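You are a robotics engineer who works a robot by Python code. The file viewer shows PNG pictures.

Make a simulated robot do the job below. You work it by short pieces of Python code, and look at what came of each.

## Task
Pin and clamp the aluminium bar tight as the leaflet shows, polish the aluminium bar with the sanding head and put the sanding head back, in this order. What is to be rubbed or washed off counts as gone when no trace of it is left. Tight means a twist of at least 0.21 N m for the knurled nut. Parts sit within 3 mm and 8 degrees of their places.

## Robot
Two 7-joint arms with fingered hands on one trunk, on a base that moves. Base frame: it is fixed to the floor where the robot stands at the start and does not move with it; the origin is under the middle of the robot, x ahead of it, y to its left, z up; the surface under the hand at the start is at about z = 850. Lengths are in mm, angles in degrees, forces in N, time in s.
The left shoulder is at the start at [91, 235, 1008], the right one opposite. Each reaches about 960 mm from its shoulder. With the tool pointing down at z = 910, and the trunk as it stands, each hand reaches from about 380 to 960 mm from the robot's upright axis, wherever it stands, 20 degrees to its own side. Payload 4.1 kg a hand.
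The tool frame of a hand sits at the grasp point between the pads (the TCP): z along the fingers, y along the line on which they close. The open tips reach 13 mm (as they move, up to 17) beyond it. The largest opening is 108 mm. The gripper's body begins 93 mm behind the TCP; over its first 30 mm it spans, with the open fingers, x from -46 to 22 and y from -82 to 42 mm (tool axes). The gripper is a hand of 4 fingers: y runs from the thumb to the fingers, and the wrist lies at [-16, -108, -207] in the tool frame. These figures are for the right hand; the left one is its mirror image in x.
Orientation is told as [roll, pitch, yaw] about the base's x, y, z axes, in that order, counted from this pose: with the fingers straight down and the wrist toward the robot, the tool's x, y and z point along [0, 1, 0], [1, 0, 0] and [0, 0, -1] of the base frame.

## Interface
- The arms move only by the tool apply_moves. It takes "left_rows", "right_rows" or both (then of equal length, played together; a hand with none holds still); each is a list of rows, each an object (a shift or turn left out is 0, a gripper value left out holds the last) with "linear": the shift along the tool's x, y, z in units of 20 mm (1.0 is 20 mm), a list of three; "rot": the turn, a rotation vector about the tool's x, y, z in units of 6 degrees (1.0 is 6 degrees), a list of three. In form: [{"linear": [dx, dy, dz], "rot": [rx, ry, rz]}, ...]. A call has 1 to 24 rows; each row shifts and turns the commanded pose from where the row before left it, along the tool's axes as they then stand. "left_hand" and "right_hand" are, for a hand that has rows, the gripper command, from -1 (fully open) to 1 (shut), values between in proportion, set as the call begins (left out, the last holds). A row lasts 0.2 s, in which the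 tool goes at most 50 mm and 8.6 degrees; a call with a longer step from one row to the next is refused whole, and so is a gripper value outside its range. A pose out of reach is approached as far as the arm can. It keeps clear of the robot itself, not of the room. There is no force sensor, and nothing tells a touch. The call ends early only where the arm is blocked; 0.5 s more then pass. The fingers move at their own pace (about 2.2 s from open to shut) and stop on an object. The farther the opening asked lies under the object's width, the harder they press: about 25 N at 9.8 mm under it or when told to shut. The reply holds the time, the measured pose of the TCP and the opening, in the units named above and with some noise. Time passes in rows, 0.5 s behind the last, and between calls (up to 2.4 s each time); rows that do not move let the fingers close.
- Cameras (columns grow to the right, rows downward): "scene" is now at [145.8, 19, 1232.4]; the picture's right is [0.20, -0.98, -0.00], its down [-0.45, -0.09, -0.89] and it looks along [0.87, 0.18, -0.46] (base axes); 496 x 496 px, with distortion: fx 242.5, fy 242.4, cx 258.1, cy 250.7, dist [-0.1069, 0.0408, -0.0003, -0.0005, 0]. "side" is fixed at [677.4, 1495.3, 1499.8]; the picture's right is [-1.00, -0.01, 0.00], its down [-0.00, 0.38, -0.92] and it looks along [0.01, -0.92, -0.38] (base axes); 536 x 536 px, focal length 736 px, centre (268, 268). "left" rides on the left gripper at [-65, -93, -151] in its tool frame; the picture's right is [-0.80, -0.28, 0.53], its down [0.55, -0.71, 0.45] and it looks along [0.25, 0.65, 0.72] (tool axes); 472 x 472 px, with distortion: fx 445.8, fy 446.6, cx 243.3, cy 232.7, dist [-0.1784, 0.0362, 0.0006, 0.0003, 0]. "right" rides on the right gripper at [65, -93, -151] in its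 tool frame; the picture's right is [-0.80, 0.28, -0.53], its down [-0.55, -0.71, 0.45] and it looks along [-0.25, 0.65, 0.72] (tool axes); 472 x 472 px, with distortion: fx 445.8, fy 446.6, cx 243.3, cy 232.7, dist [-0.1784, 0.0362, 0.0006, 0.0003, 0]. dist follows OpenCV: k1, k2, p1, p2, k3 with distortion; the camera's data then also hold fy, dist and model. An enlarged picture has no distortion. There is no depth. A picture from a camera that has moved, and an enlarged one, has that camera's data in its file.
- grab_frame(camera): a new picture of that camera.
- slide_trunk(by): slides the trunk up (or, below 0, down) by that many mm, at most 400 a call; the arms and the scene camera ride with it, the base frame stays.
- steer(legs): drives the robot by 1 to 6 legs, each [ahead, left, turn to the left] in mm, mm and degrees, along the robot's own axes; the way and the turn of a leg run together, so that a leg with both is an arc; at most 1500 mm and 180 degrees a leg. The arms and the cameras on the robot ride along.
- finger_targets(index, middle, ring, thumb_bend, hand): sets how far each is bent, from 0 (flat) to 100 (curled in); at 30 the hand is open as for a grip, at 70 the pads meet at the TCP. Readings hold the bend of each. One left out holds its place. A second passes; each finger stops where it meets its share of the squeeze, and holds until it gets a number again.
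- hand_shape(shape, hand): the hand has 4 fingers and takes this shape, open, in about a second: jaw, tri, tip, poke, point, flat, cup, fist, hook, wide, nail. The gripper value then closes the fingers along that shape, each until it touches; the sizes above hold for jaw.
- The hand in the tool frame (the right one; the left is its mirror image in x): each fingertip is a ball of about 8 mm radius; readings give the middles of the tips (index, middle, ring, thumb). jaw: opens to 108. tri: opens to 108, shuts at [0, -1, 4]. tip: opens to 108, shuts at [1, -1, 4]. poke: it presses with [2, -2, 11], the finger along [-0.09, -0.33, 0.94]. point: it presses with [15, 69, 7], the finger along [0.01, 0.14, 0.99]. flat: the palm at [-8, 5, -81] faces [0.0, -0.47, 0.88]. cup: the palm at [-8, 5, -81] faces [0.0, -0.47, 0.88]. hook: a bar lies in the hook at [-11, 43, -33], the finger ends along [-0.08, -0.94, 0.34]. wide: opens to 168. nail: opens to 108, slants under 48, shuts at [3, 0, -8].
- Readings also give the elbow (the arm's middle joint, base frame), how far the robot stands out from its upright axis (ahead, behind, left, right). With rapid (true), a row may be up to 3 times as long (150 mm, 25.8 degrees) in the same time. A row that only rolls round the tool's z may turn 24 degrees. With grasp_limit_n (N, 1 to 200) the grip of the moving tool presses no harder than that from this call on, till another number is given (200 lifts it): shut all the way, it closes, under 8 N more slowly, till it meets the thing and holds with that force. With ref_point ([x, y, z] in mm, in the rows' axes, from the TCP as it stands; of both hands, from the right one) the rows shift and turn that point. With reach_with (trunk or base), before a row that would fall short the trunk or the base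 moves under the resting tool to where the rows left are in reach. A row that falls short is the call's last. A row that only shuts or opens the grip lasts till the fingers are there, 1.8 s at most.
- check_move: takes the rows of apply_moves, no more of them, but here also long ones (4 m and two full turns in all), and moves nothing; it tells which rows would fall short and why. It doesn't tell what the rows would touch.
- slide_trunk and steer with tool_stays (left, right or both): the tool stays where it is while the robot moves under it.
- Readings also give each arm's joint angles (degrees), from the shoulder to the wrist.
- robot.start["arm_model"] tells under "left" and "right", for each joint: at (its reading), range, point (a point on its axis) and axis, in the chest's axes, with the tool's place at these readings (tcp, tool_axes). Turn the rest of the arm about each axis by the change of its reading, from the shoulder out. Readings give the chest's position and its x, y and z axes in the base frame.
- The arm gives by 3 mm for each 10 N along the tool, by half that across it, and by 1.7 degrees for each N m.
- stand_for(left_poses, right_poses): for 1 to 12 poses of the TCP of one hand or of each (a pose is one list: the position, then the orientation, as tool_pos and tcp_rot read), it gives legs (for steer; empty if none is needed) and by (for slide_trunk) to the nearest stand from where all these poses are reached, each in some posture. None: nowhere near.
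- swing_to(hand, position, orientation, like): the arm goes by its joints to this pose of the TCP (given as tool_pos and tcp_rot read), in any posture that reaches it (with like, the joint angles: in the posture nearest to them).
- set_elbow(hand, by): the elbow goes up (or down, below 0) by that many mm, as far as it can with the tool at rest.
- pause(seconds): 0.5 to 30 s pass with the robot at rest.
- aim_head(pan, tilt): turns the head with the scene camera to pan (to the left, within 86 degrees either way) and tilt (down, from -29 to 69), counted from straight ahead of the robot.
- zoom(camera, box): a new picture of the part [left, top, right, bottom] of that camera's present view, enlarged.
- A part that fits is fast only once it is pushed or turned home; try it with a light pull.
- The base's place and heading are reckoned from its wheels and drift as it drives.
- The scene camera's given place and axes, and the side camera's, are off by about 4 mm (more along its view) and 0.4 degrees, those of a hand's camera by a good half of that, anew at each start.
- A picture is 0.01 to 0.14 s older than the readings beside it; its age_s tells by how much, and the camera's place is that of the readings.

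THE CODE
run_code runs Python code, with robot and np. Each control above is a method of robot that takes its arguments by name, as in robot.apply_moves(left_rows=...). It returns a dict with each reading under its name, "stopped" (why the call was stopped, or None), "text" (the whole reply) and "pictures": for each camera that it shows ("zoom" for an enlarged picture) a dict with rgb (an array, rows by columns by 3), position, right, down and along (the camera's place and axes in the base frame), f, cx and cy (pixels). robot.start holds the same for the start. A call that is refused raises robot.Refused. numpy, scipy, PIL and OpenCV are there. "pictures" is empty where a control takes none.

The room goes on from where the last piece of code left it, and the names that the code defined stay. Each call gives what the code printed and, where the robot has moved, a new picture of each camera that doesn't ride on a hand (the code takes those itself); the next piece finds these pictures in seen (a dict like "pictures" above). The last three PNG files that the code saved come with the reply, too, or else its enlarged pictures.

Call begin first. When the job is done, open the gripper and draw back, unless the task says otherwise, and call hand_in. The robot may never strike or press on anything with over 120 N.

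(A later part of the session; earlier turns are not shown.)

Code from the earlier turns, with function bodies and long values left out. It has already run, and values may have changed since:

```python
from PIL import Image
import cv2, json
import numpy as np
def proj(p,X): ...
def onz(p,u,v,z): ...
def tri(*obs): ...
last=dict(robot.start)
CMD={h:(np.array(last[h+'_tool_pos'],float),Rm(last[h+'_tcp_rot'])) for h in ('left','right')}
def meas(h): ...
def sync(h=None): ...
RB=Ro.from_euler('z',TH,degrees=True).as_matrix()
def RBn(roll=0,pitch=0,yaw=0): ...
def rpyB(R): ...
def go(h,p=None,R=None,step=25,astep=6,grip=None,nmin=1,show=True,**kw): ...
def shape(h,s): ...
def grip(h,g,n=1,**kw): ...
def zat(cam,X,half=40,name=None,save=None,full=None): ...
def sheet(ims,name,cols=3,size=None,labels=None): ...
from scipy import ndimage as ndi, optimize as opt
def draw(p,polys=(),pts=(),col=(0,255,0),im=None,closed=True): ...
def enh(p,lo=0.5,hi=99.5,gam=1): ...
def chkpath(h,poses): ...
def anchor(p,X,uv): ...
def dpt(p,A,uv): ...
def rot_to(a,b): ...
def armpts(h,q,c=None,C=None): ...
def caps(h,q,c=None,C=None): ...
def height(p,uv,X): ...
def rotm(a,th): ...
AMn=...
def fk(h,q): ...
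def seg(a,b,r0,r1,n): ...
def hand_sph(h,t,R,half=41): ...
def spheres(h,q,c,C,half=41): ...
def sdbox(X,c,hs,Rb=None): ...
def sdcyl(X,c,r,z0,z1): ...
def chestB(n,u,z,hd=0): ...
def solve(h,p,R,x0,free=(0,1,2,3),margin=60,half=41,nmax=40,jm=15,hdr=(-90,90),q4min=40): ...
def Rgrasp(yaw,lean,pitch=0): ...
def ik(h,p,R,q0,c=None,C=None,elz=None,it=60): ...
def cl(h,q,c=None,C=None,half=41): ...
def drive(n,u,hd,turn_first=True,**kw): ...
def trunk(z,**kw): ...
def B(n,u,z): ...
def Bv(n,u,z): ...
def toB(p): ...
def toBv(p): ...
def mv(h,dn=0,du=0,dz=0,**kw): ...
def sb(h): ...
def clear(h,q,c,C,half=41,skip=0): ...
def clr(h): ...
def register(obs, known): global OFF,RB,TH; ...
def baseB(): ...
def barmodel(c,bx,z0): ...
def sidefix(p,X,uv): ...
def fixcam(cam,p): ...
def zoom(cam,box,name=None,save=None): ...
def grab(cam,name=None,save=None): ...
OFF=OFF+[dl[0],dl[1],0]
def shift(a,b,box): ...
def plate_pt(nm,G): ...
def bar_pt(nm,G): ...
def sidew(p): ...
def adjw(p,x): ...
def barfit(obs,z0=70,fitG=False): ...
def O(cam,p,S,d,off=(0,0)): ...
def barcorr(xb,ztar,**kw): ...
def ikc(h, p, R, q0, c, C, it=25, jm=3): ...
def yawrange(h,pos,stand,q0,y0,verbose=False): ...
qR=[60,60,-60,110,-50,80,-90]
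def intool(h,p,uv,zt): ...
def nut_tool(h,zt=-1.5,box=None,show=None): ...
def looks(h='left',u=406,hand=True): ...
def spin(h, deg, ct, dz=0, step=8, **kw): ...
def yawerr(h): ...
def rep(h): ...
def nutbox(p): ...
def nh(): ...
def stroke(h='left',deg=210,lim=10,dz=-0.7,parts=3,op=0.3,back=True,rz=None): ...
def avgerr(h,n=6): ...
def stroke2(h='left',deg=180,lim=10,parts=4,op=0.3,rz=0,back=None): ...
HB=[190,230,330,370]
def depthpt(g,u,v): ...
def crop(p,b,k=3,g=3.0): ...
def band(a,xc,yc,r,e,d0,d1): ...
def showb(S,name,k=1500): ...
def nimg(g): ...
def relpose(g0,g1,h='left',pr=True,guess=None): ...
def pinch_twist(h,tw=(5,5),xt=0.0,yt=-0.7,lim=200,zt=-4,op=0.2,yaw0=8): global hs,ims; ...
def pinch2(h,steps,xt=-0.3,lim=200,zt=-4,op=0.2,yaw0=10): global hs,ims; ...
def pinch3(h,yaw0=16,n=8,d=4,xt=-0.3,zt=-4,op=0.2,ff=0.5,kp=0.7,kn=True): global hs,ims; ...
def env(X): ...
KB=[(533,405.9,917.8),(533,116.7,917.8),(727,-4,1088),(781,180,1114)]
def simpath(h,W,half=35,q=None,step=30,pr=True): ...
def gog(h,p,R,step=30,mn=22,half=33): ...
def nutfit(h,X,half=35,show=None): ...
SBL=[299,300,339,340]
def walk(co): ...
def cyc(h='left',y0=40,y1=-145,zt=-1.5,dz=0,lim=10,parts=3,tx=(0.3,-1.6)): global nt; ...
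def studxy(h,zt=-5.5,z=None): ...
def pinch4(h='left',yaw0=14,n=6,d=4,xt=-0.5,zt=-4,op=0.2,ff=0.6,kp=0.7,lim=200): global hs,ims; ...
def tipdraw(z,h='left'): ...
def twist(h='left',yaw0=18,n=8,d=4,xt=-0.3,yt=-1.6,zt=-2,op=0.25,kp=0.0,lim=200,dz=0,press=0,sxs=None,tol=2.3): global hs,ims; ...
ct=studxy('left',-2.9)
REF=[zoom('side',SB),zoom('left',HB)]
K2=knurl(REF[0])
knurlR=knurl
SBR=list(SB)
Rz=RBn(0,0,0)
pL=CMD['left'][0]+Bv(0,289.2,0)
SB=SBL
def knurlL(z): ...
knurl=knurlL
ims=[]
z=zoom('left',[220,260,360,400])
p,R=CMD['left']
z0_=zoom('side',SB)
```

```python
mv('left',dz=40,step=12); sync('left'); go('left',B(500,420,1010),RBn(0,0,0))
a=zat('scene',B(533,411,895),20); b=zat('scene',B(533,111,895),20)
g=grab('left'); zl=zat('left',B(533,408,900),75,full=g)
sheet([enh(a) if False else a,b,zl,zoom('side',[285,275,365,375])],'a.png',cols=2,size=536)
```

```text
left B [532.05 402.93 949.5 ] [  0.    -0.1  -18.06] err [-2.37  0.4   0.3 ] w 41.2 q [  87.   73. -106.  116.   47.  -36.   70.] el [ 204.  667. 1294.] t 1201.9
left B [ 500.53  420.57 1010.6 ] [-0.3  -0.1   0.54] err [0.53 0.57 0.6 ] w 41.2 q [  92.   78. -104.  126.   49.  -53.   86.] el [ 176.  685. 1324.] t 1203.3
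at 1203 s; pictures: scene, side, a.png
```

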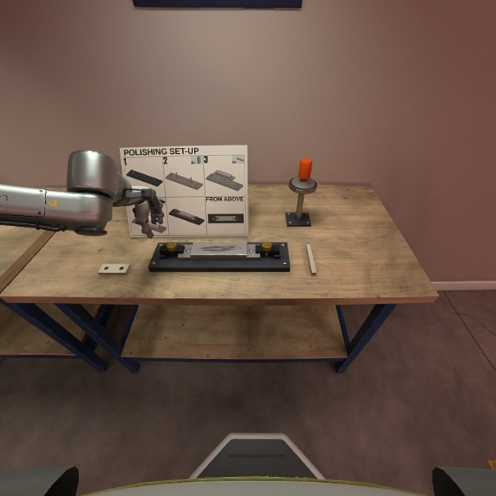

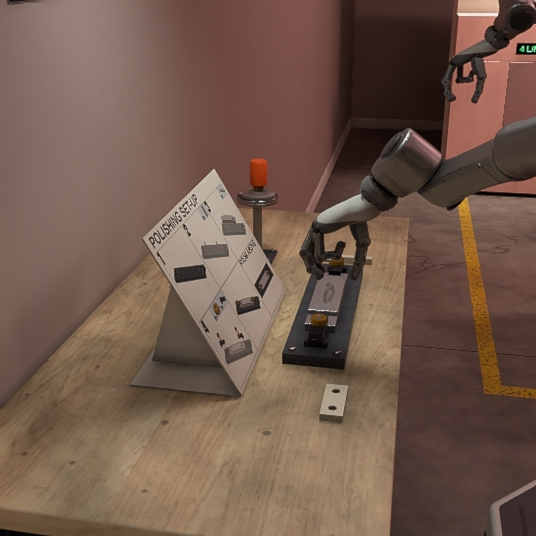

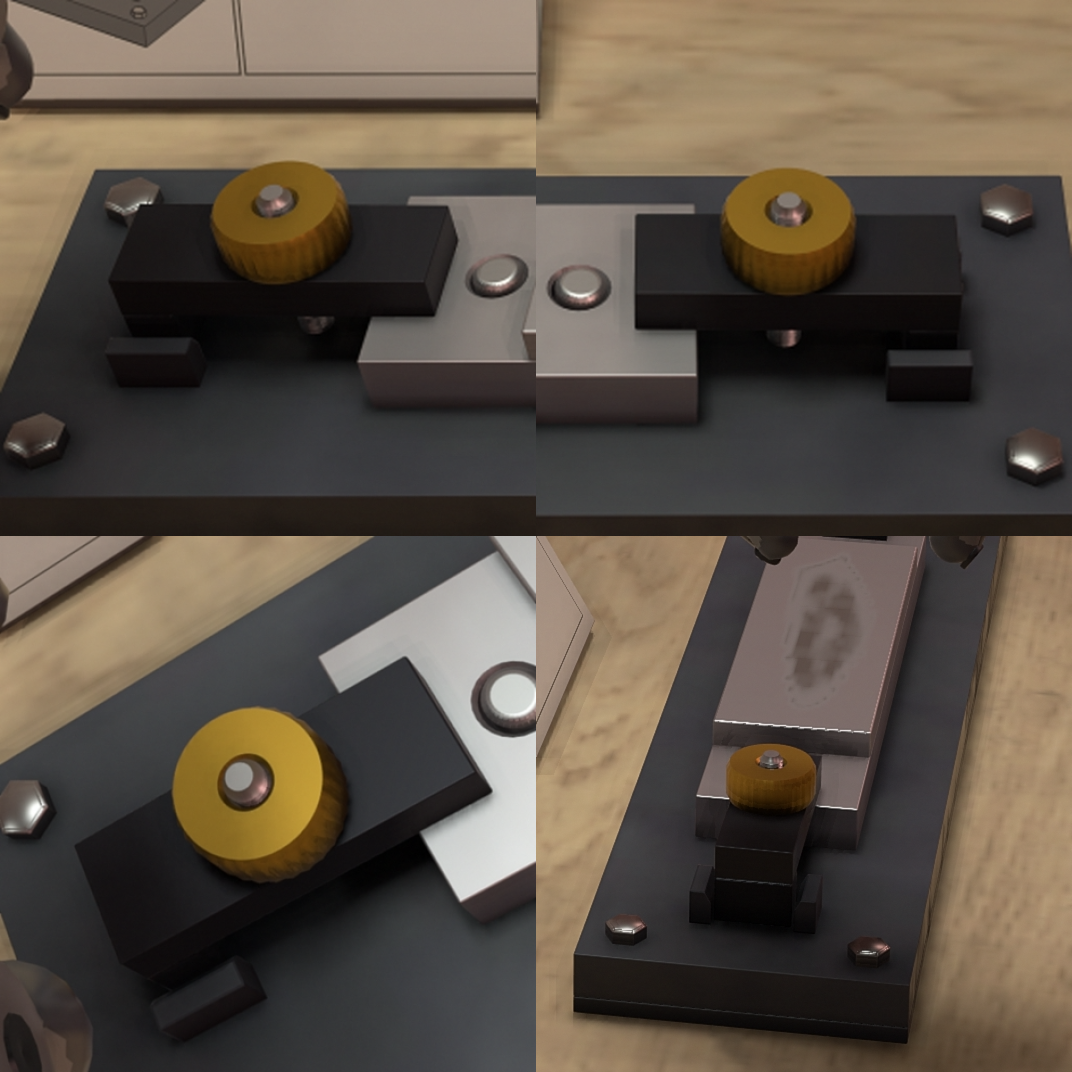

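```python
go('left',B(532,403.5,950),RBn(0,0,0)); go('left',B(532,403.5,932),RBn(0,0,0),step=10)
s=studxy('left',meas('left')[0][2]-913.2,z=zoom('left',[220,260,360,400])); print(s)
p,R=CMD['left']; go('left',p+R@np.array([s[0]-0.2,s[1]+1.6,0])+[0,0,910.3-meas('left')[0][2]],step=6); z0_=zoom('side',SB)
for i in range(3):
    twist(yaw0=12,n=5,xt=0.5,zt=-1.4,sxs=[0,0,0,-0.2,-0.2])
sheet([z0_,ims[-2]],'c.png',cols=2,size=450)
```

```text
left B [531.27 403.29 950.6 ] [-0.2   0.1   0.34] err [-0.73 -0.21  0.6 ] w 41.2 q [  86.   70. -105.  118.   42.  -51.   91.] el [ 213.  659. 1290.] t 1204.3
left B [531.85 402.38 932.2 ] [-0.2   0.    0.34] err [-0.15 -1.12  0.2 ] w 41.2 q [  83.   70. -105.  117.   39.  -50.   92.] el [ 219.  660. 1275.] t 1205.0
[ 1.47 -1.41 19.  ]
left B [532.8  405.93 909.8 ] [-0.2   0.    0.34] err [ 0.6   1.16 -0.3 ] w 41.2 q [  80.   68. -104.  116.   36.  -50.   93.] el [ 221.  660. 1261.] t 1206.2
ct [ 0.34 -1.45 -2.9 ] knurl 0.42 row 185.4 z 910.4
grip 1 w 22.4 [[-9.3, 16.7, 4.5], [9.4, 15.9, 4.4], [27.1, -7.4, -61.0], [0.3, -23.0, 2.8]] [64.0, 63.0, 96.0, 59.0]
grip 1 w 19.2 [[-9.3, 16.7, 4.5], [7.7, 15.8, 3.9], [26.0, -4.7, -70.6], [1.0, -21.4, 3.0]] [64.0, 64.0, 100.0, 59.0]
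turn [ 0.17 -0.11 -0.19] shift [0.14 0.98 0.55] n 80 res 0.035
yaw 8 sx 0.0 wind 0.40 nut 0.1 (0.1) ct [-0.51 -1.8  -2.9 ] w 19.6 z 910.6 [-9.3, 16.7, 4.5] [8.7, 15.8, 4.0] [1.0, -21.4, 3.0]
yaw 4 sx 0.0 wind 0.60 nut 0.4 (0.5) ct [-0.93 -1.6  -2.9 ] w 18.9 z 910.6 [-9.3, 16.7, 4.5] [8.7, 15.8, 4.0] [1.0, -21.4, 3.0]
yaw 0 sx 0.0 wind 0.50 nut -0.0 (0.5) ct [-2.03 -1.78 -2.9 ] w 18.8 z 910.3 [-9.3, 16.7, 4.5] [8.8, 15.4, 4.3] [1.0, -21.4, 3.0]
yaw -4 sx -0.2 wind 0.70 nut -0.0 (0.5) ct [-1.27 -1.27 -2.9 ] w 18.7 z 909.7 [-9.3, 16.7, 4.5] [10.9, 13.8, 2.1] [1.0, -21.4, 3.0]
yaw -8 sx -0.4 wind 0.90 nut 0.2 (0.7) ct [-2.39 -1.19 -2.9 ] w 18.6 z 911.1 [-10.1, 17.1, 4.1] [9.9, 13.7, 3.0] [0.5, -22.0, 2.6]
grip 0.25 w 40.8 [[-9.6, 28.2, 3.9], [9.3, 27.6, 4.2], [27.0, -6.8, -60.6], [2.3, -29.3, 3.2]] [55.0, 55.0, 95.0, 55.0]
RELEASE
turn [-0.15  0.   -0.48] shift [ 0.02 -3.92 -0.02] n 72 res 0.044
row 185.325 knurl -0.24 TOTAL 0.7 [ 1.34 -1.78 -2.9 ]
sum 2.7900000000000023
ct [ 0.83 -1.19 -2.9 ] knurl -0.01 row 185.325 z 909.2
grip 1 w 23.0 [[-8.8, 16.0, 4.1], [10.4, 17.0, 3.9], [27.1, -8.6, -60.6], [0.6, -23.1, 3.1]] [64.0, 63.0, 96.0, 59.0]
grip 1 w 19.0 [[-10.7, 14.4, 3.4], [9.1, 16.8, 3.3], [27.6, -5.8, -70.9], [1.0, -21.5, 2.7]] [65.0, 64.0, 100.0, 59.0]
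turn [ 0.03 -0.21 -0.25] shift [-0.12  0.14  0.68] n 89 res 0.034
yaw 8 sx 0.0 wind 0.50 nut 0.1 (0.1) ct [ 0.51 -1.22 -2.9 ] w 19.0 z 910.4 [-10.4, 15.1, 4.0] [10.2, 15.4, 3.9] [1.0, -21.5, 2.7]
yaw 4 sx 0.0 wind 0.40 nut 0.3 (0.4) ct [ 0.61 -1.39 -2.9 ] w 19.0 z 910.4 [-10.4, 15.1, 4.0] [10.2, 14.4, 4.2] [1.0, -21.5, 2.7]
yaw 0 sx 0.0 wind 0.70 nut 0.2 (0.7) ct [-0.24 -1.33 -2.9 ] w 19.0 z 910.3 [-10.4, 15.1, 4.0] [10.2, 14.4, 4.2] [1.0, -21.5, 2.7]
yaw -4 sx -0.2 wind 0.60 nut -0.0 (0.6) ct [-0.82 -1.51 -2.9 ] w 19.3 z 911.2 [-9.2, 16.4, 4.7] [9.9, 13.8, 3.4] [1.0, -21.5, 2.7]
yaw -8 sx -0.4 wind 0.90 nut 0.1 (0.7) ct [-1.46 -1.24 -2.9 ] w 18.9 z 909.0 [-9.2, 16.4, 4.7] [9.9, 13.8, 3.4] [1.0, -21.5, 2.7]
grip 0.25 w 40.7 [[-9.6, 27.5, 4.3], [10.3, 28.0, 3.8], [26.7, -8.1, -59.5], [2.3, -27.5, 3.0]] [55.0, 55.0, 95.0, 55.0]
RELEASE
turn [-0.02  0.03 -0.32] shift [ 0.13 -1.1   0.24] n 75 res 0.046
row 185.325 knurl -0.73 TOTAL 0.7 [-0.55 -1.69 -2.9 ]
sum 3.510000000000002
ct [ 0.17 -1.58 -2.9 ] knurl -0.54 row 185.325 z 910.1
grip 1 w 22.3 [[-10.4, 16.9, 4.6], [9.9, 16.4, 5.0], [27.4, -7.0, -59.4], [2.0, -25.4, 3.3]] [62.0, 62.0, 95.0, 58.0]
grip 1 w 19.7 [[-10.8, 14.7, 4.6], [8.9, 16.0, 4.6], [26.6, -5.8, -66.7], [1.1, -24.1, 3.3]] [64.0, 63.0, 99.0, 59.0]
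turn [ 0.14 -0.07 -0.23] shift [0.3  0.45 0.69] n 79 res 0.028
yaw 8 sx 0.0 wind 0.20 nut 0.0 (0.0) ct [-0.4  -2.16 -2.9 ] w 18.2 z 910.4 [-10.8, 14.7, 4.6] [9.1, 15.2, 3.6] [0.9, -22.5, 2.9]
yaw 4 sx 0.0 wind 0.60 nut 0.5 (0.5) ct [-0.43 -2.16 -2.9 ] w 17.6 z 910.3 [-10.8, 14.7, 4.6] [10.0, 14.7, 3.8] [0.9, -22.5, 2.9]
yaw -0 sx 0.0 wind 0.50 nut 0.2 (0.7) ct [ 0.14 -1.47 -2.9 ] w 18.2 z 910.2 [-8.7, 15.1, 5.3] [10.2, 15.2, 4.8] [0.9, -22.5, 2.9]
yaw -4 sx -0.2 wind 0.70 nut 0.3 (1.0) ct [-1.38 -1.7  -2.9 ] w 17.2 z 911.3 [-9.3, 16.4, 4.9] [9.5, 13.3, 4.0] [0.9, -22.5, 2.9]
yaw -8 sx -0.4 wind 0.50 nut 0.1 (1.1) ct [-1.64 -1.65 -2.9 ] w 17.1 z 911.2 [-9.9, 15.9, 4.7] [10.4, 13.9, 4.3] [0.9, -22.5, 2.9]
drift
grip 0.25 w 41.0 [[-10.2, 28.0, 3.8], [10.2, 27.5, 4.2], [27.4, -6.5, -59.9], [2.2, -29.0, 3.3]] [55.0, 55.0, 95.0, 56.0]
RELEASE
turn [-0.07 -0.   -0.49] shift [ 0.16 -2.54 -0.04] n 82 res 0.05
row 185.325 knurl -1.33 TOTAL 0.8 [ 0.76 -2.2  -2.9 ]
sum 4.300000000000001
at 1238 s; pictures: scene, side, a.png, b.png, c.png
```

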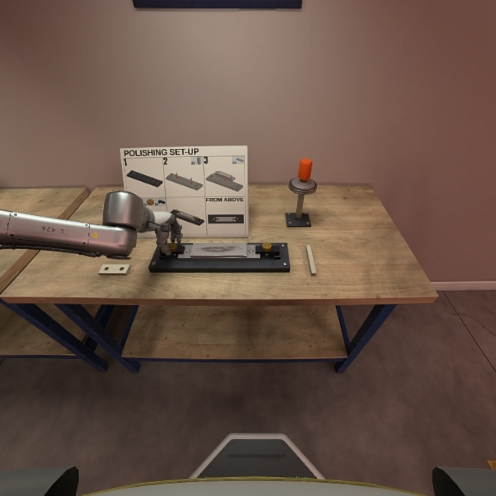

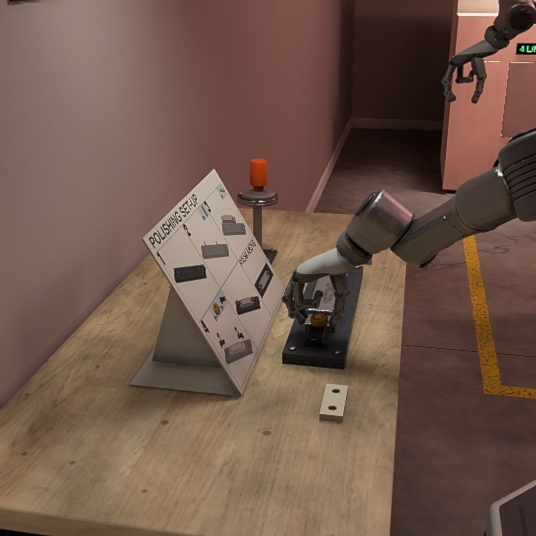

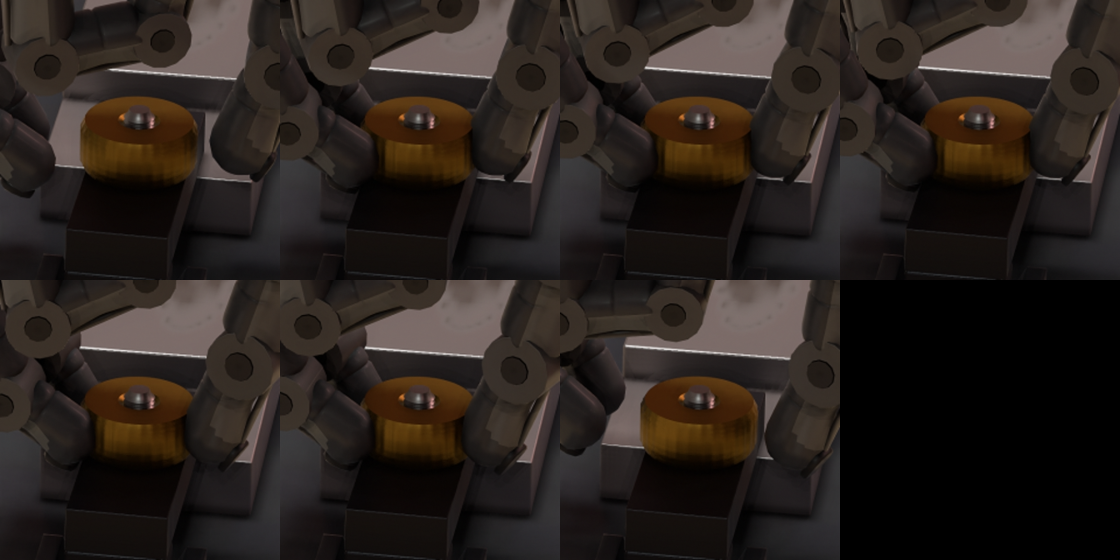

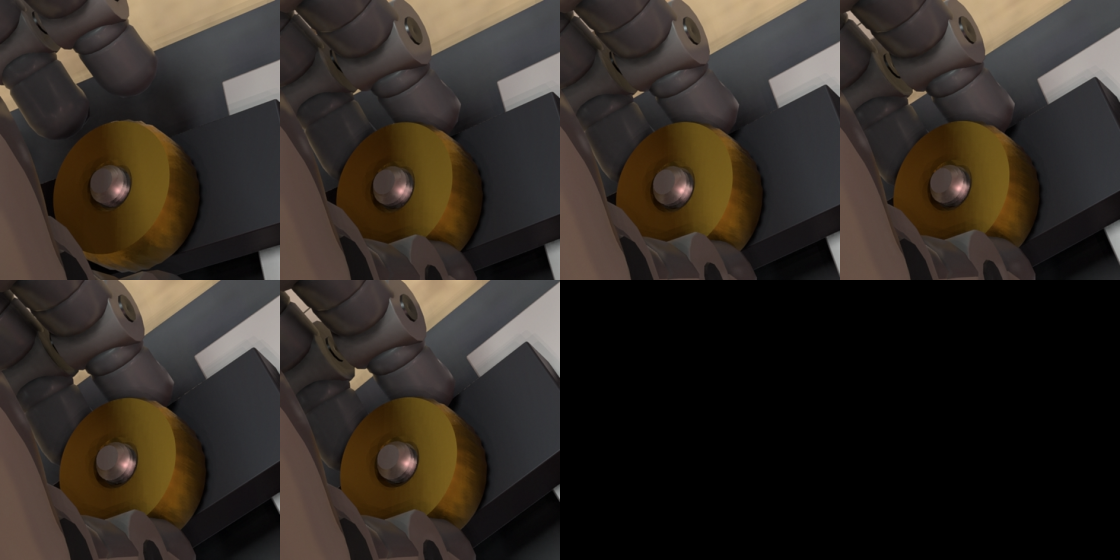

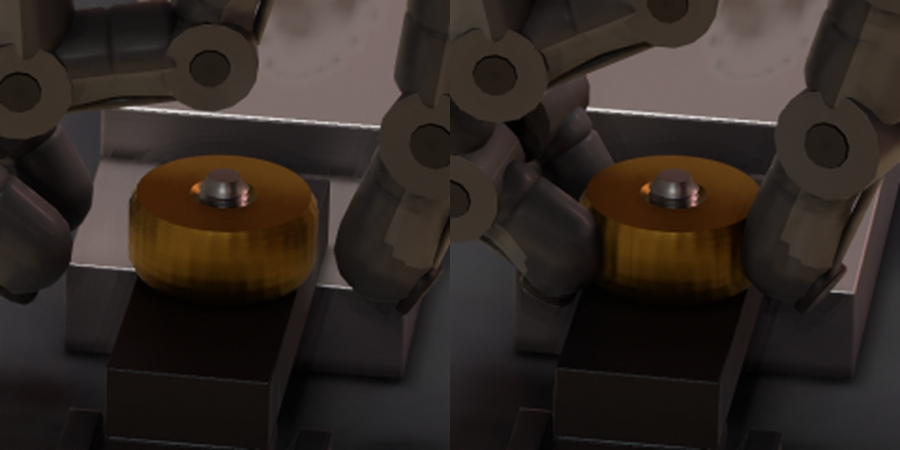

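```python
K1=knurlL(zoom('side',SBL)); print('nut1 knurl',K1,'nut2',knurlR(zoom('side',SBR)))
mv('left',dz=50,step=15); sync('left'); go('left',B(450,500,1040),RBn(0,0,0)); go('left',B(330,600,1120),RBn(0,0,10)); clr('left')
a=zat('scene',B(727,-4,1030),26); b=zoom('side',[228,150,288,210]); c=zat('scene',B(533,261,898),36); d=zat('scene',B(700,389,985),75)
sheet([a,b,c,d],'a.png',cols=2,size=600)
```

```text
nut1 knurl -1.27 nut2 -4.03
left B [533.02 403.73 960.2 ] [-0.   -0.2  -7.76] err [ 1.28 -1.03  0.1 ] w 40.8 q [  88.   72. -107.  118.   45.  -44.   82.] el [ 207.  666. 1299.] t 1239.8
left B [ 449.44  498.9  1040.2 ] [-0.4  -0.2  -0.16] err [-0.56 -1.1   0.2 ] w 40.8 q [  96.   94. -107.  132.   54.  -49.   75.] el [  83.  722. 1341.] t 1241.7
left B [ 329.25  600.13 1119.7 ] [-0.1   0.4  10.04] err [-0.75  0.13 -0.3 ] w 40.8 q [102. 120. -99. 143.  73. -61.  60.] el [ -91.  745. 1328.] t 1243.7
   clear {'leaf': (352, 0), 'gusset': (361, 0), 'wall': (721, 21), 'table': (438, 21), 'sander': (651, 0)}
at 1244 s; pictures: scene, side, a.png
```

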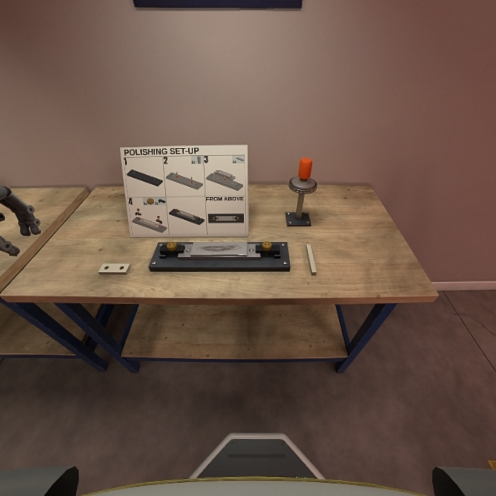

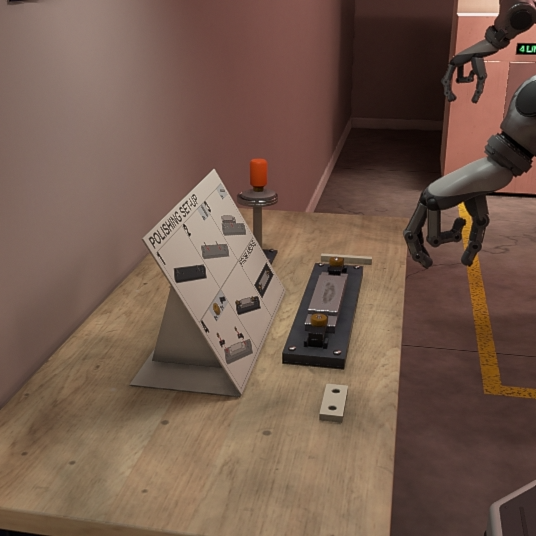

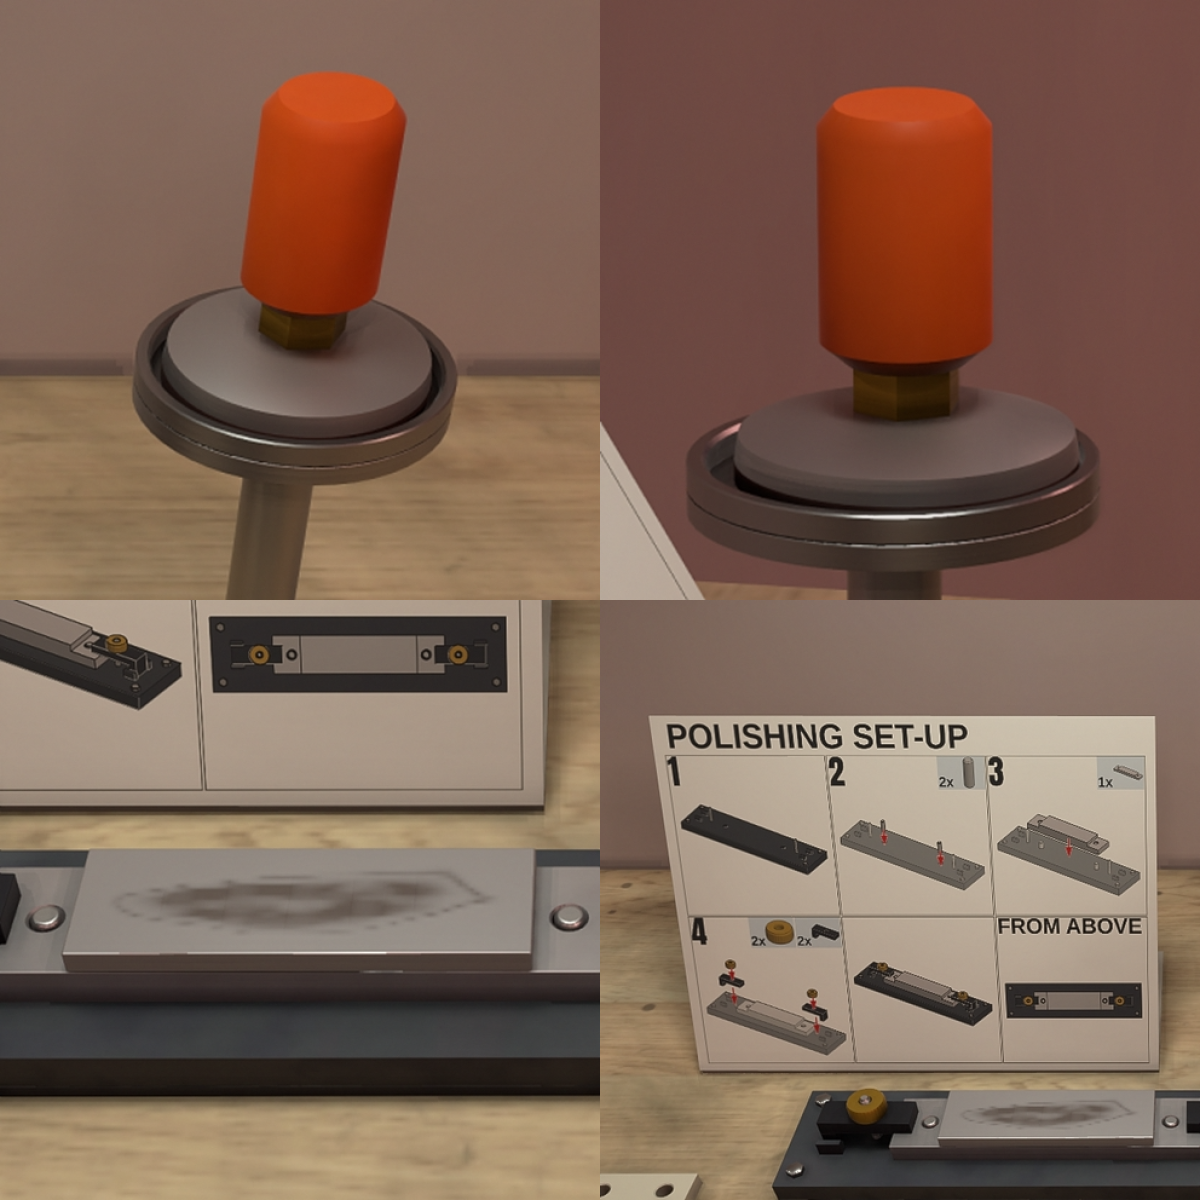

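```python
NUTREF=[zoom('side',SBL),zoom('side',SBR)]; print('nut1',knurlL(NUTREF[0]),nutbox(NUTREF[0]),'nut2',knurlR(NUTREF[1]),nutbox(NUTREF[1]))
STAIN0=[c,zoom('side',[305,262,355,322])]
k6=496/600; k5=536/600
for nm,pa,pb in (('top',(337,97),(905-600,104)),('dish rim',(297,366),(893-600,458)),('disc top',(300,352),(906-600,432))):
    X,e=tri((a,pa[0]*k6,pa[1]*k6),(sidew(b),pb[0]*k5,pb[1]*k5)); print(nm,toB(X),e)
print(baseB(),last['right_joint angles'],AMn['right']['rng'].T)
rng=AMn['right']['rng']; out=[]
for st in ((-130,145,1205,0),(-100,200,1250,0),(-80,280,1250,0),(-80,280,1250,15),(-100,350,1250,0),(-60,200,1280,15)):
    c_,C_=chestB(*st)
    for yaw in (-30,-10,10,30):
        q=np.array(qR,float); jm=1e9; cm=1e9; em=0; Q=[]
        for pos in ((727,-4,1150),(727,-4,1026),(560,150,1100),(533,190,931),(533,332,931)):
            q,e=ikc('right',B(*pos),RBn(0,0,yaw),q,c_,C_,50); em=max(em,e); jm=min(jm,np.min(np.minimum(q-rng[:,0],rng[:,1]-q))); d=cl('right',q,c_,C_,30); Q.append(np.round(q).astype(int))
            cm=min(cm,min(v[0] for k,v in d.items() if not(k=='sander' and pos[0]==727)))
        print(st,yaw,'err %.1f jm %.0f clr %.0f'%(em,jm,cm),Q[1],Q[4])
```

```text
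nut1 -1.13 [155.   377.   185.5  334.85] nut2 1.41 [179.   365.   276.05 389.8 ]
top [ 729.8    -9.14 1088.24] [2.83 2.83]
dish rim [ 733.32   -9.76 1003.75] [2.59 2.59]
disc top [ 730.08   -9.36 1010.27] [2.53 2.53]
[-130.67  145.1    -0.46] [121.1, 127.2, -97.1, 119.2, -93.9, 81.5, -141.0] [[ -66.  -23. -147.    2. -164. -115. -172.]
 [ 170.  147.  147.  144.  164.  115.  172.]]
(-130, 145, 1205, 0) -30 err 0.0 jm 20 clr 86 [  95   29  -90   36 -104   67 -118] [ 102   -3  -98   42 -103   79  -80]
(-130, 145, 1205, 0) -10 err 0.0 jm 26 clr 86 [  92   35  -85   42 -101   58 -138] [ 101    4  -96   54 -108   68  -91]
(-130, 145, 1205, 0) 10 err 9.8 jm 3 clr 83 [  87   37  -77   41  -93   53 -166] [  99   10  -94   61 -110   57 -107]
(-130, 145, 1205, 0) 30 err 183.9 jm 3 clr 78 [  81   33  -59   31  -89   58 -169] [  95   14  -92   63 -105   47 -131]
(-100, 200, 1250, 0) -30 err 0.0 jm 28 clr 86 [  91   39  -91   52 -109   65 -111] [  99    5 -101   61 -107   78  -68]
(-100, 200, 1250, 0) -10 err 0.0 jm 33 clr 86 [  87   44  -86   56 -105   55 -132] [  98   11  -99   70 -115   68  -80]
(-100, 200, 1250, 0) 10 err 0.0 jm 6 clr 83 [  82   46  -79   53  -95   49 -162] [  95   17  -96   76 -119   58  -97]
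(-100, 200, 1250, 0) 30 err 154.8 jm 3 clr 78 [  73   42  -59   44  -90   55 -169] [  91   21  -94   77 -115   46 -120]
(-80, 280, 1250, 0) -30 err 0.0 jm 34 clr 86 [  88   50  -89   60 -110   63 -113] [  98   17 -102   79 -111   78  -61]
(-80, 280, 1250, 0) -10 err 0.0 jm 29 clr 86 [  83   54  -84   62 -105   53 -137] [  95   23  -98   87 -120   70  -75]
(-80, 280, 1250, 0) 10 err 12.0 jm 3 clr 83 [  77   55  -75   58  -93   48 -169] [  91   29  -93   91 -126   61  -94]
(-80, 280, 1250, 0) 30 err 188.2 jm 3 clr 78 [  68   49  -52   47  -90   58 -169] [  87   33  -91   91 -122   49 -119]
(-80, 280, 1250, 15) -30 err 0.0 jm 27 clr 86 [  78   74  -83   77 -115   67 -107] [  94   36 -103   94 -114   83  -52]
(-80, 280, 1250, 15) -10 err 0.0 jm 29 clr 86 [  72   78  -75   77 -109   55 -131] [  89   42  -96  101 -125   78  -68]
(-80, 280, 1250, 15) 10 err 0.0 jm 6 clr 83 [  64   79  -67   73  -95   47 -162] [  80   48  -86  106 -132   71  -90]
(-80, 280, 1250, 15) 30 err 151.0 jm 3 clr 78 [  49   71  -39   64  -89   57 -169] [  71   53  -76  105 -130   60 -117]
(-100, 350, 1250, 0) -30 err 0.0 jm 36 clr 86 [  84   52  -86   52 -107   59 -124] [  95   27 -101   85 -116   77  -64]
(-100, 350, 1250, 0) -10 err 0.0 jm 16 clr 86 [  80   55  -80   52  -99   50 -151] [  91   33  -96   91 -124   69  -80]
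(-100, 350, 1250, 0) 10 err 88.2 jm 3 clr 83 [  72   54  -65   46  -90   51 -169] [  86   38  -90   94 -127   59 -102]
(-100, 350, 1250, 0) 30 err 294.2 jm 3 clr 78 [  70   44  -45   25  -87   63 -169] [  85   42  -91   92 -119   44 -127]
(-60, 200, 1280, 15) -30 err 0.0 jm 27 clr 86 [  82   67  -88   81 -118   70  -94] [  95   22 -105   83 -110   82  -49]
(-60, 200, 1280, 15) -10 err 0.0 jm 31 clr 86 [  75   72  -80   83 -116   59 -116] [  92   28 -101   91 -122   76  -63]
(-60, 200, 1280, 15) 10 err 0.0 jm 21 clr 83 [  70   74  -76   81 -105   47 -144] [  86   35  -94   97 -131   69  -81]
(-60, 200, 1280, 15) 30 err 66.4 jm 3 clr 78 [  58   72  -60   75  -90   47 -169] [  78   40  -86   99 -133   60 -106]
at 1244 s; pictures: 2089_zoom.png, 2090_zoom.png, 2091_zoom.png
```

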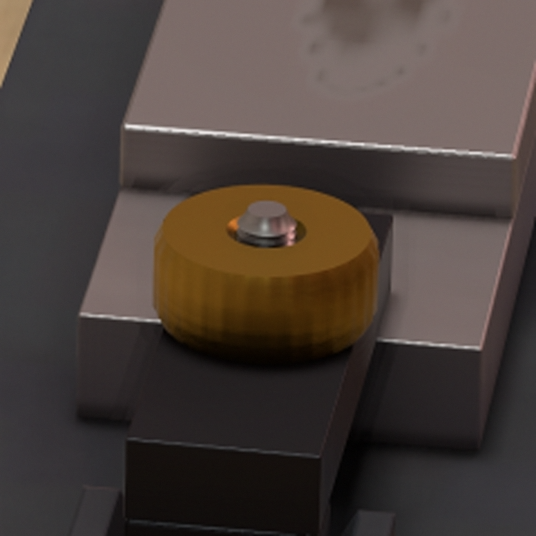

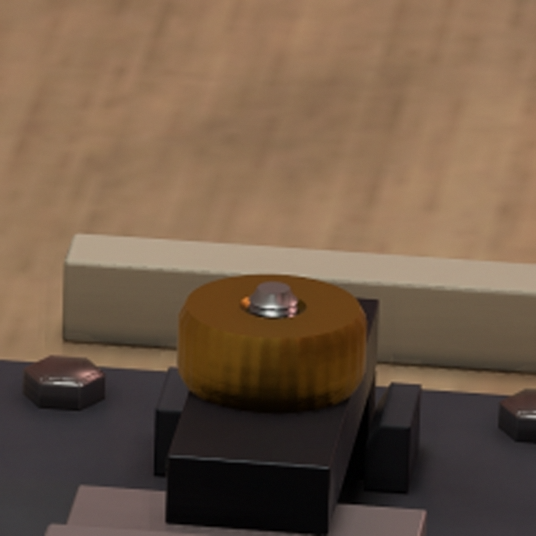

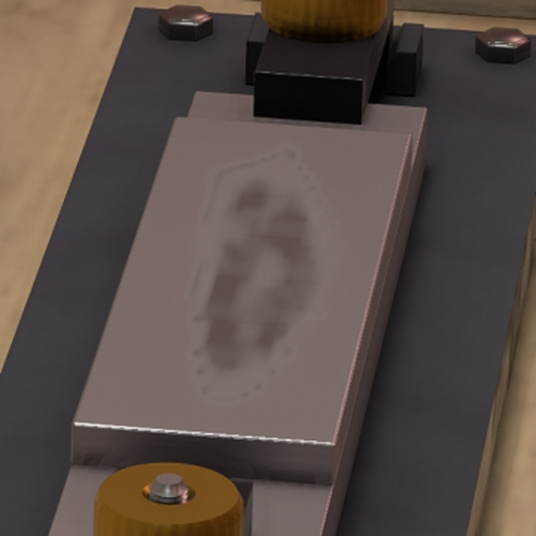

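```python
trunk(1250); drive(-80,280,baseB()[2]); sb('left'); sb('right')
g=grab('scene'); K=[B(533,405.9,917.8),B(533,116.7,917.8)]
Z=[zat('scene',X,16,full=g) for X in K]
def studpix(z):
    a=cv2.GaussianBlur(np.asarray(z['rgb']).astype(float),(0,0),1.2); m=ndi.binary_opening((a[...,0]-a[...,2])/(a.sum(2)+15)>0.33,iterations=2)
    lab,n=ndi.label(m); k=np.argmax(ndi.sum(m,lab,range(1,n+1)))+1; mm=ndi.binary_closing(lab==k,iterations=3)
    hole=ndi.binary_opening(ndi.binary_fill_holes(mm)&~mm,iterations=4); lab,n=ndi.label(hole); k=np.argmax(ndi.sum(hole,lab,range(1,n+1)))+1
    v,u=ndi.center_of_mass(lab==k); return u,v
uv=[studpix(z) for z in Z]; obs=[onz(z,*p_,916.0) for z,p_ in zip(Z,uv)]
register(obs,KB[:2]); print(baseB())
sheet([draw(z,pts=[B(*k)]) for z,k in zip(Z,KB[:2])],'a.png',cols=2)
```

```text
chest [-126.73  144.74 1250.4 ]
base [-84.95 280.64  -0.26] []
left B [ 378.76  734.47 1163.7 ] [-0.    0.5  10.04] err [0. 0. 0.] w 40.8 q [ 104.  120. -101.  143.   73.  -62.   60.] el [ -42.  879. 1368.] t 1246.8
right B [ 320.46 -230.32 1230.8 ] [  0.2   -0.1  -24.46] err [0. 0. 0.] w 42.5 q [ 120.  127.  -96.  119.  -94.   81. -141.] el [ -81. -321. 1337.] t 1246.8
TH -11.056512807855608 OFF [-6.98  1.89  0.  ] res [[0.0, -0.0], [0.0, 0.0]]
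[-81.84 281.04  -0.14]
at 1247 s; pictures: scene, side, a.png
```

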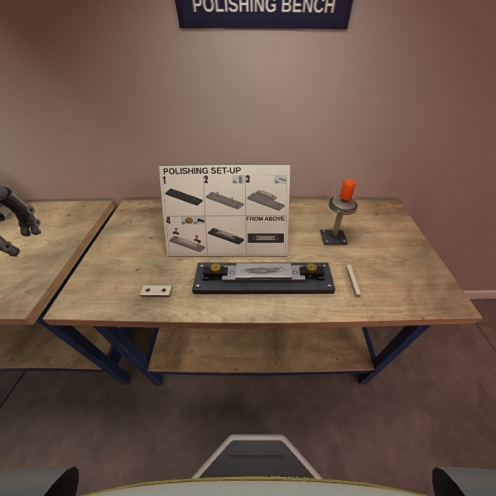

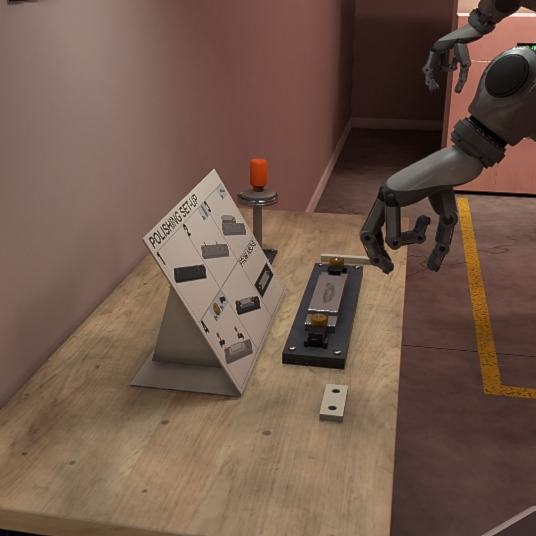

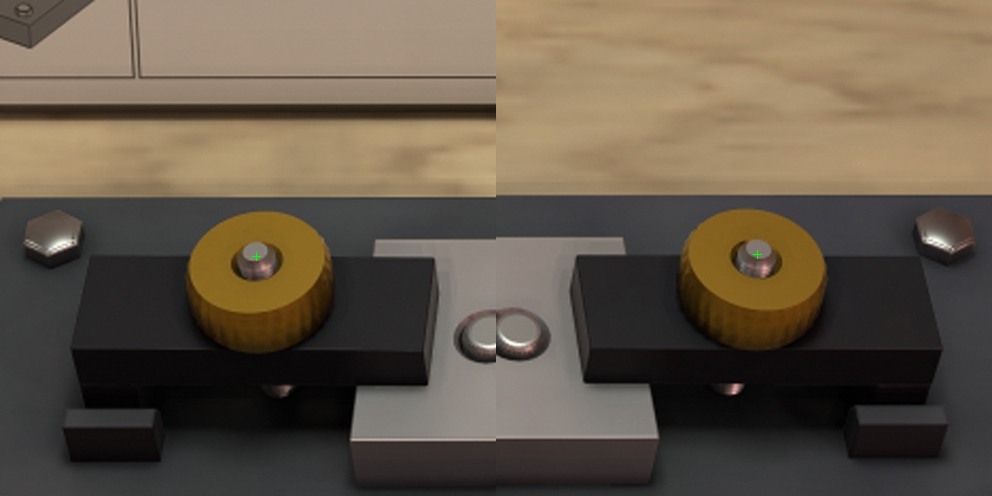

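```python
h='right'; shape(h,'jaw'); grip(h,-0.4,grasp_limit_n=200); Ry=RBn(0,0,-20)
W=[(B(480,50,1150),Ry),(B(520,200,1080),Ry)]
chkpath(h,W); simpath(h,W)
for p,R in W: go(h,p,R); clr(h)
g=grab(h); print(proj(g,np.array([B(533,405.9,917.8),B(533,116.7,917.8),B(533,261,898)])))
sheet([g,zat(h,B(533,261,898),130,full=g)],'a.png',cols=2,size=600)
```

```text
[[8.2, 60.9, 3.8], [-9.8, 61.5, 5.3], [-27.7, 54.8, 0.6], [-7.9, -61.9, 2.4]] 105.9 [30.0, 30.0, 36.0, 31.0]
grip -0.4 w 75.2 [[9.4, 45.8, 3.9], [-9.8, 46.1, 3.9], [-28.5, 46.4, -0.1], [-5.1, -44.8, 2.7]] [42.0, 42.0, 42.0, 43.0]
every row is in reach
right fingertips at the last pose, as now bent (base frame): [[585.0, 81.0, 1075.0], [576.0, 64.0, 1076.0], [567.0, 49.0, 1080.0], [501.0, 116.0, 1076.0]]
[ 480.   50. 1150.] e 0.0 [ 108   74  -93  117 -105   77  -92] el [ 235. -220. 1435.] (197, 'sander', 0, 10)
[ 520.  200. 1080.] e 0.0 [ 105   47  -94  105 -109   79  -77] el [ 347.  -80. 1411.] (167, 'leaf', 0, 5)
right B [ 480.75   47.7  1149.5 ] [  0.     0.   -20.24] err [ 0.75 -2.3  -0.5 ] w 75.3 q [ 113.   74.  -99.  118. -104.   75.  -91.] el [ 229. -216. 1450.] t 1253.1
   clear {'leaf': (272, 0), 'gusset': (317, 0), 'wall': (530, 22), 'table': (445, 21), 'sander': (196, 0)}
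right B [ 520.76  198.06 1079.8 ] [  0.     0.2  -20.44] err [ 0.76 -1.94 -0.2 ] w 75.3 q [ 109.   47.  -99.  105. -108.   76.  -75.] el [ 343.  -74. 1426.] t 1255.0
   clear {'leaf': (166, 0), 'gusset': (178, 0), 'wall': (483, 22), 'table': (375, 21), 'sander': (193, 6)}
[[-210.12  312.41]
 [ 214.01  390.13]
 [  20.84  367.8 ]]
at 1255 s; pictures: scene, side, a.png
```

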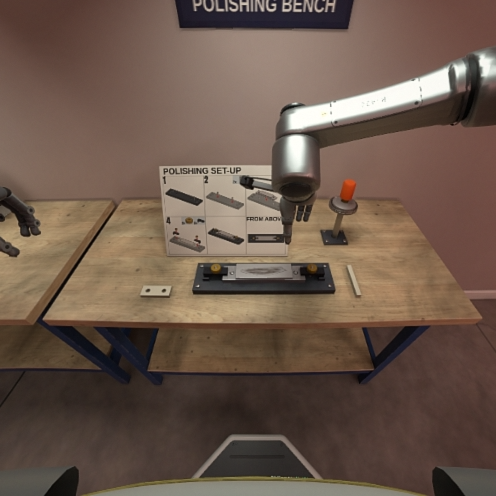

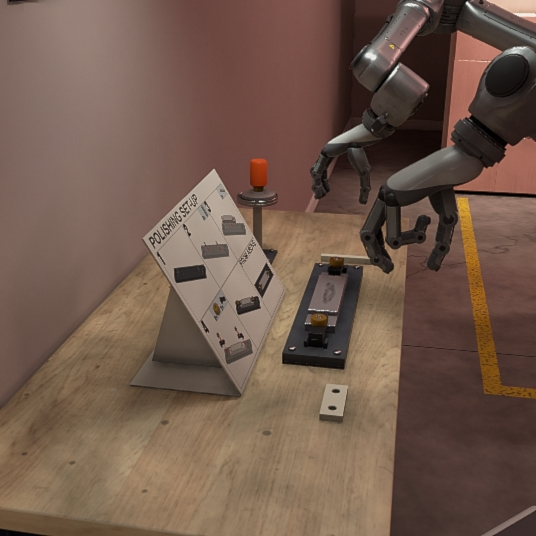

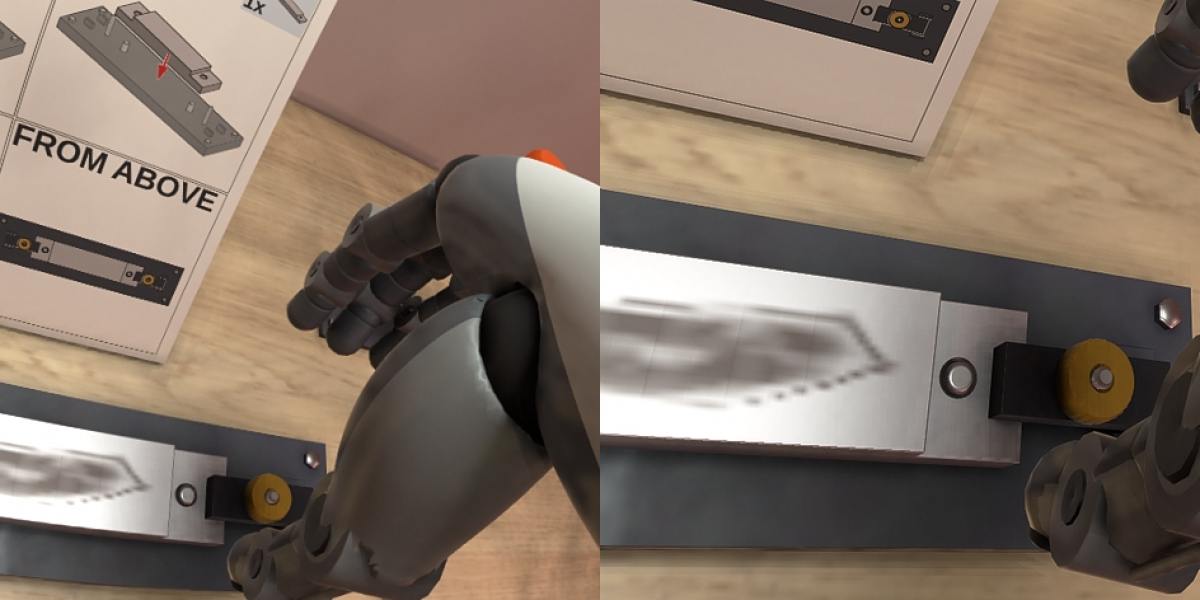

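```python
z1=zat(h,B(533,116.7,917.8),30); o1=onz(z1,*studpix(z1),916.5); print('right stud by right cam',toB(o1))
PI=(B(515,320,1080),Ry); go(h,*PI)
g=grab(h); print(proj(g,np.array([B(533,405.9,917.8),B(533,116.7,917.8),B(533,261,898)])))
def rect(p,z=898,n0=495,n1=571,u0=150,u1=372,s=4):
    n=np.arange(n1,n0,-1/s); u=np.arange(u1,u0,-1/s); N,U=np.meshgrid(n,u,indexing='ij')
    X=(RB@np.stack([N.ravel(),U.ravel(),np.full(N.size,z)])).T+OFF; uv=proj(p,X).astype(np.float32)
    return cv2.remap(np.asarray(p['rgb']).astype(np.uint8),uv[:,0].reshape(N.shape),uv[:,1].reshape(N.shape),cv2.INTER_CUBIC)
zb=zat(h,B(533,261,898),150,full=g); BEF=[zb,zat('scene',B(533,261,898),38)]
im=np.vstack([rect(zb),rect(BEF[1])])
for u in (176,261,346):
    cv2.line(im,(int((372-u)*4),0),(int((372-u)*4),12),(0,255,0),1)
for n in (505.5,533,560.5):
    cv2.line(im,(0,int((571-n)*4)),(12,int((571-n)*4)),(0,255,0),1)
Image.fromarray(im).save('b.png'); sheet([g,zb],'a.png',cols=2,size=500)
```

```text
right stud by right cam [532.7  116.26 916.5 ]
right B [ 514.96  318.48 1078.7 ] [  0.     0.2  -20.44] err [-0.04 -1.52 -1.3 ] w 75.3 q [ 110.   30.  -95.   94. -104.   81.  -71.] el [ 372.   36. 1419.] t 1256.6
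[[-13.56 346.11]
 [326.9  395.65]
 [174.73 383.81]]
at 1257 s; pictures: scene, side, b.png, a.png
```

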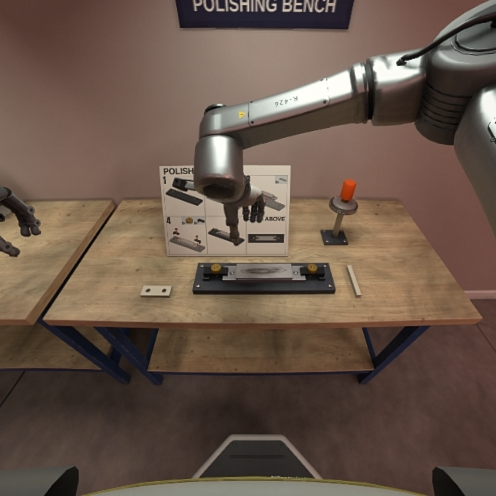

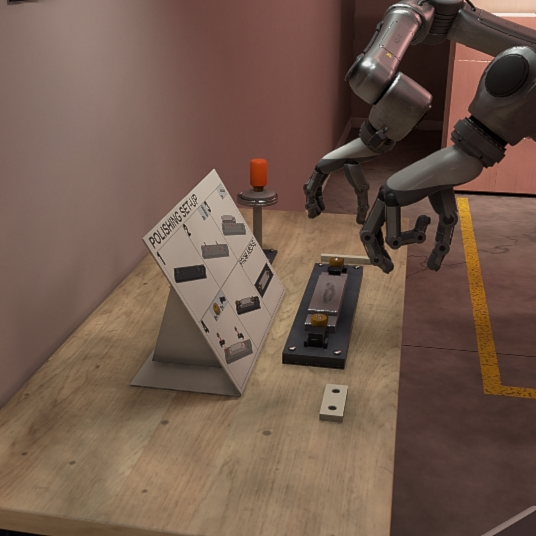

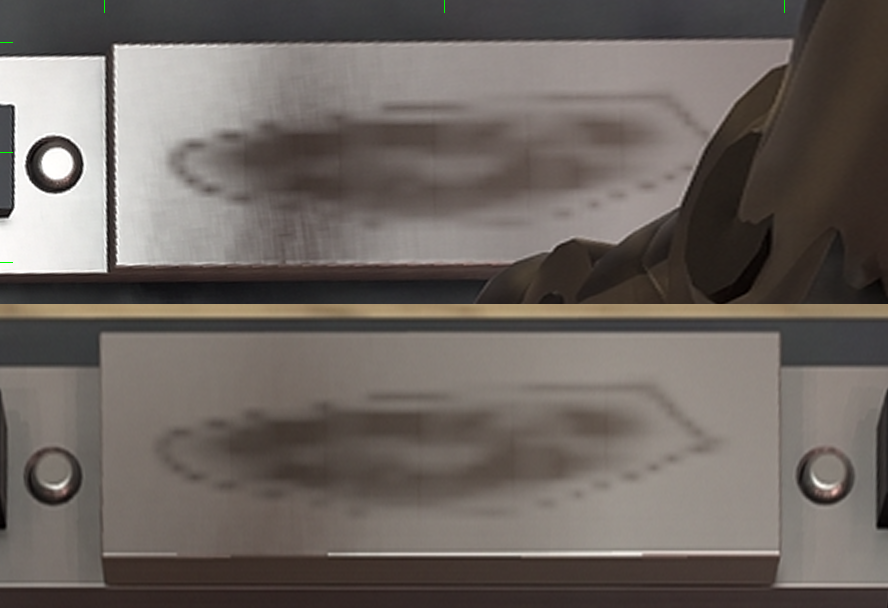

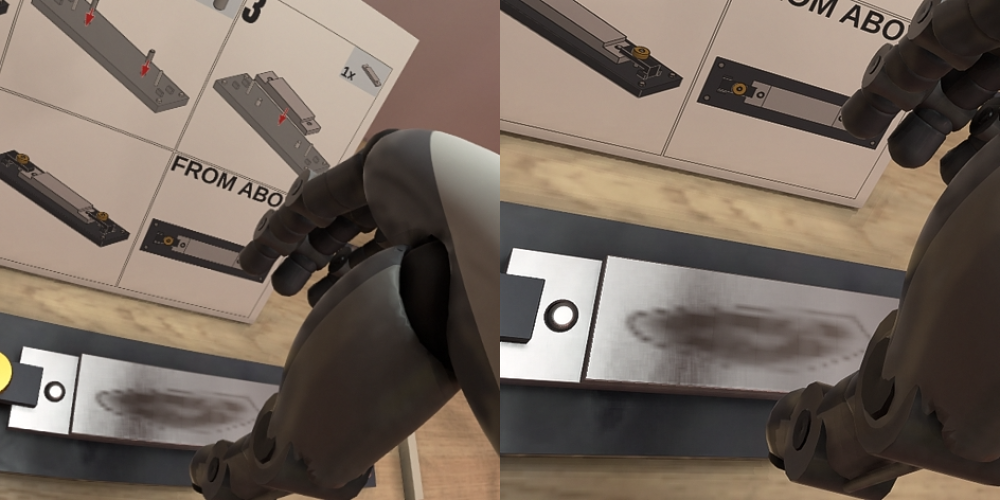

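```python
W=[(B(560,120,1160),Ry),(B(660,10,1160),Ry)]
for p,R in W: go(h,p,R); 
clr(h); g1=grab(h); za=zat(h,B(729,-7,1050),90,full=g1)
go(h,B(727,-6,1150),Ry); clr(h); g2=grab(h); zb2=zat(h,B(729,-7,1050),100,full=g2)
sheet([g1,za,g2,zb2],'a.png',cols=2,size=472)
```

```text
right B [ 560.03  119.13 1161.1 ] [  0.     0.2  -20.34] err [ 0.03 -0.87  1.1 ] w 75.3 q [ 111.   59.  -96.  100. -102.   75.  -94.] el [ 298. -143. 1450.] t 1258.9
right B [ 660.6     8.05 1158.6 ] [ -0.1    0.3  -20.34] err [ 0.6  -1.95 -1.4 ] w 75.3 q [ 104.   63.  -97.   80.  -99.   66. -117.] el [ 291. -174. 1414.] t 1260.6
   clear {'leaf': (192, 0), 'gusset': (263, 0), 'wall': (365, 22), 'table': (456, 21), 'sander': (62, 0)}
right B [ 726.42   -7.62 1149.4 ] [ -0.1    0.2  -20.34] err [-0.58 -1.62 -0.6 ] w 75.3 q [ 100.   56.  -95.   62.  -96.   62. -128.] el [ 326. -142. 1392.] t 1261.8
   clear {'leaf': (188, 0), 'gusset': (245, 17), 'wall': (308, 22), 'table': (447, 21), 'sander': (56, 0)}
at 1262 s; pictures: scene, side, a.png
```

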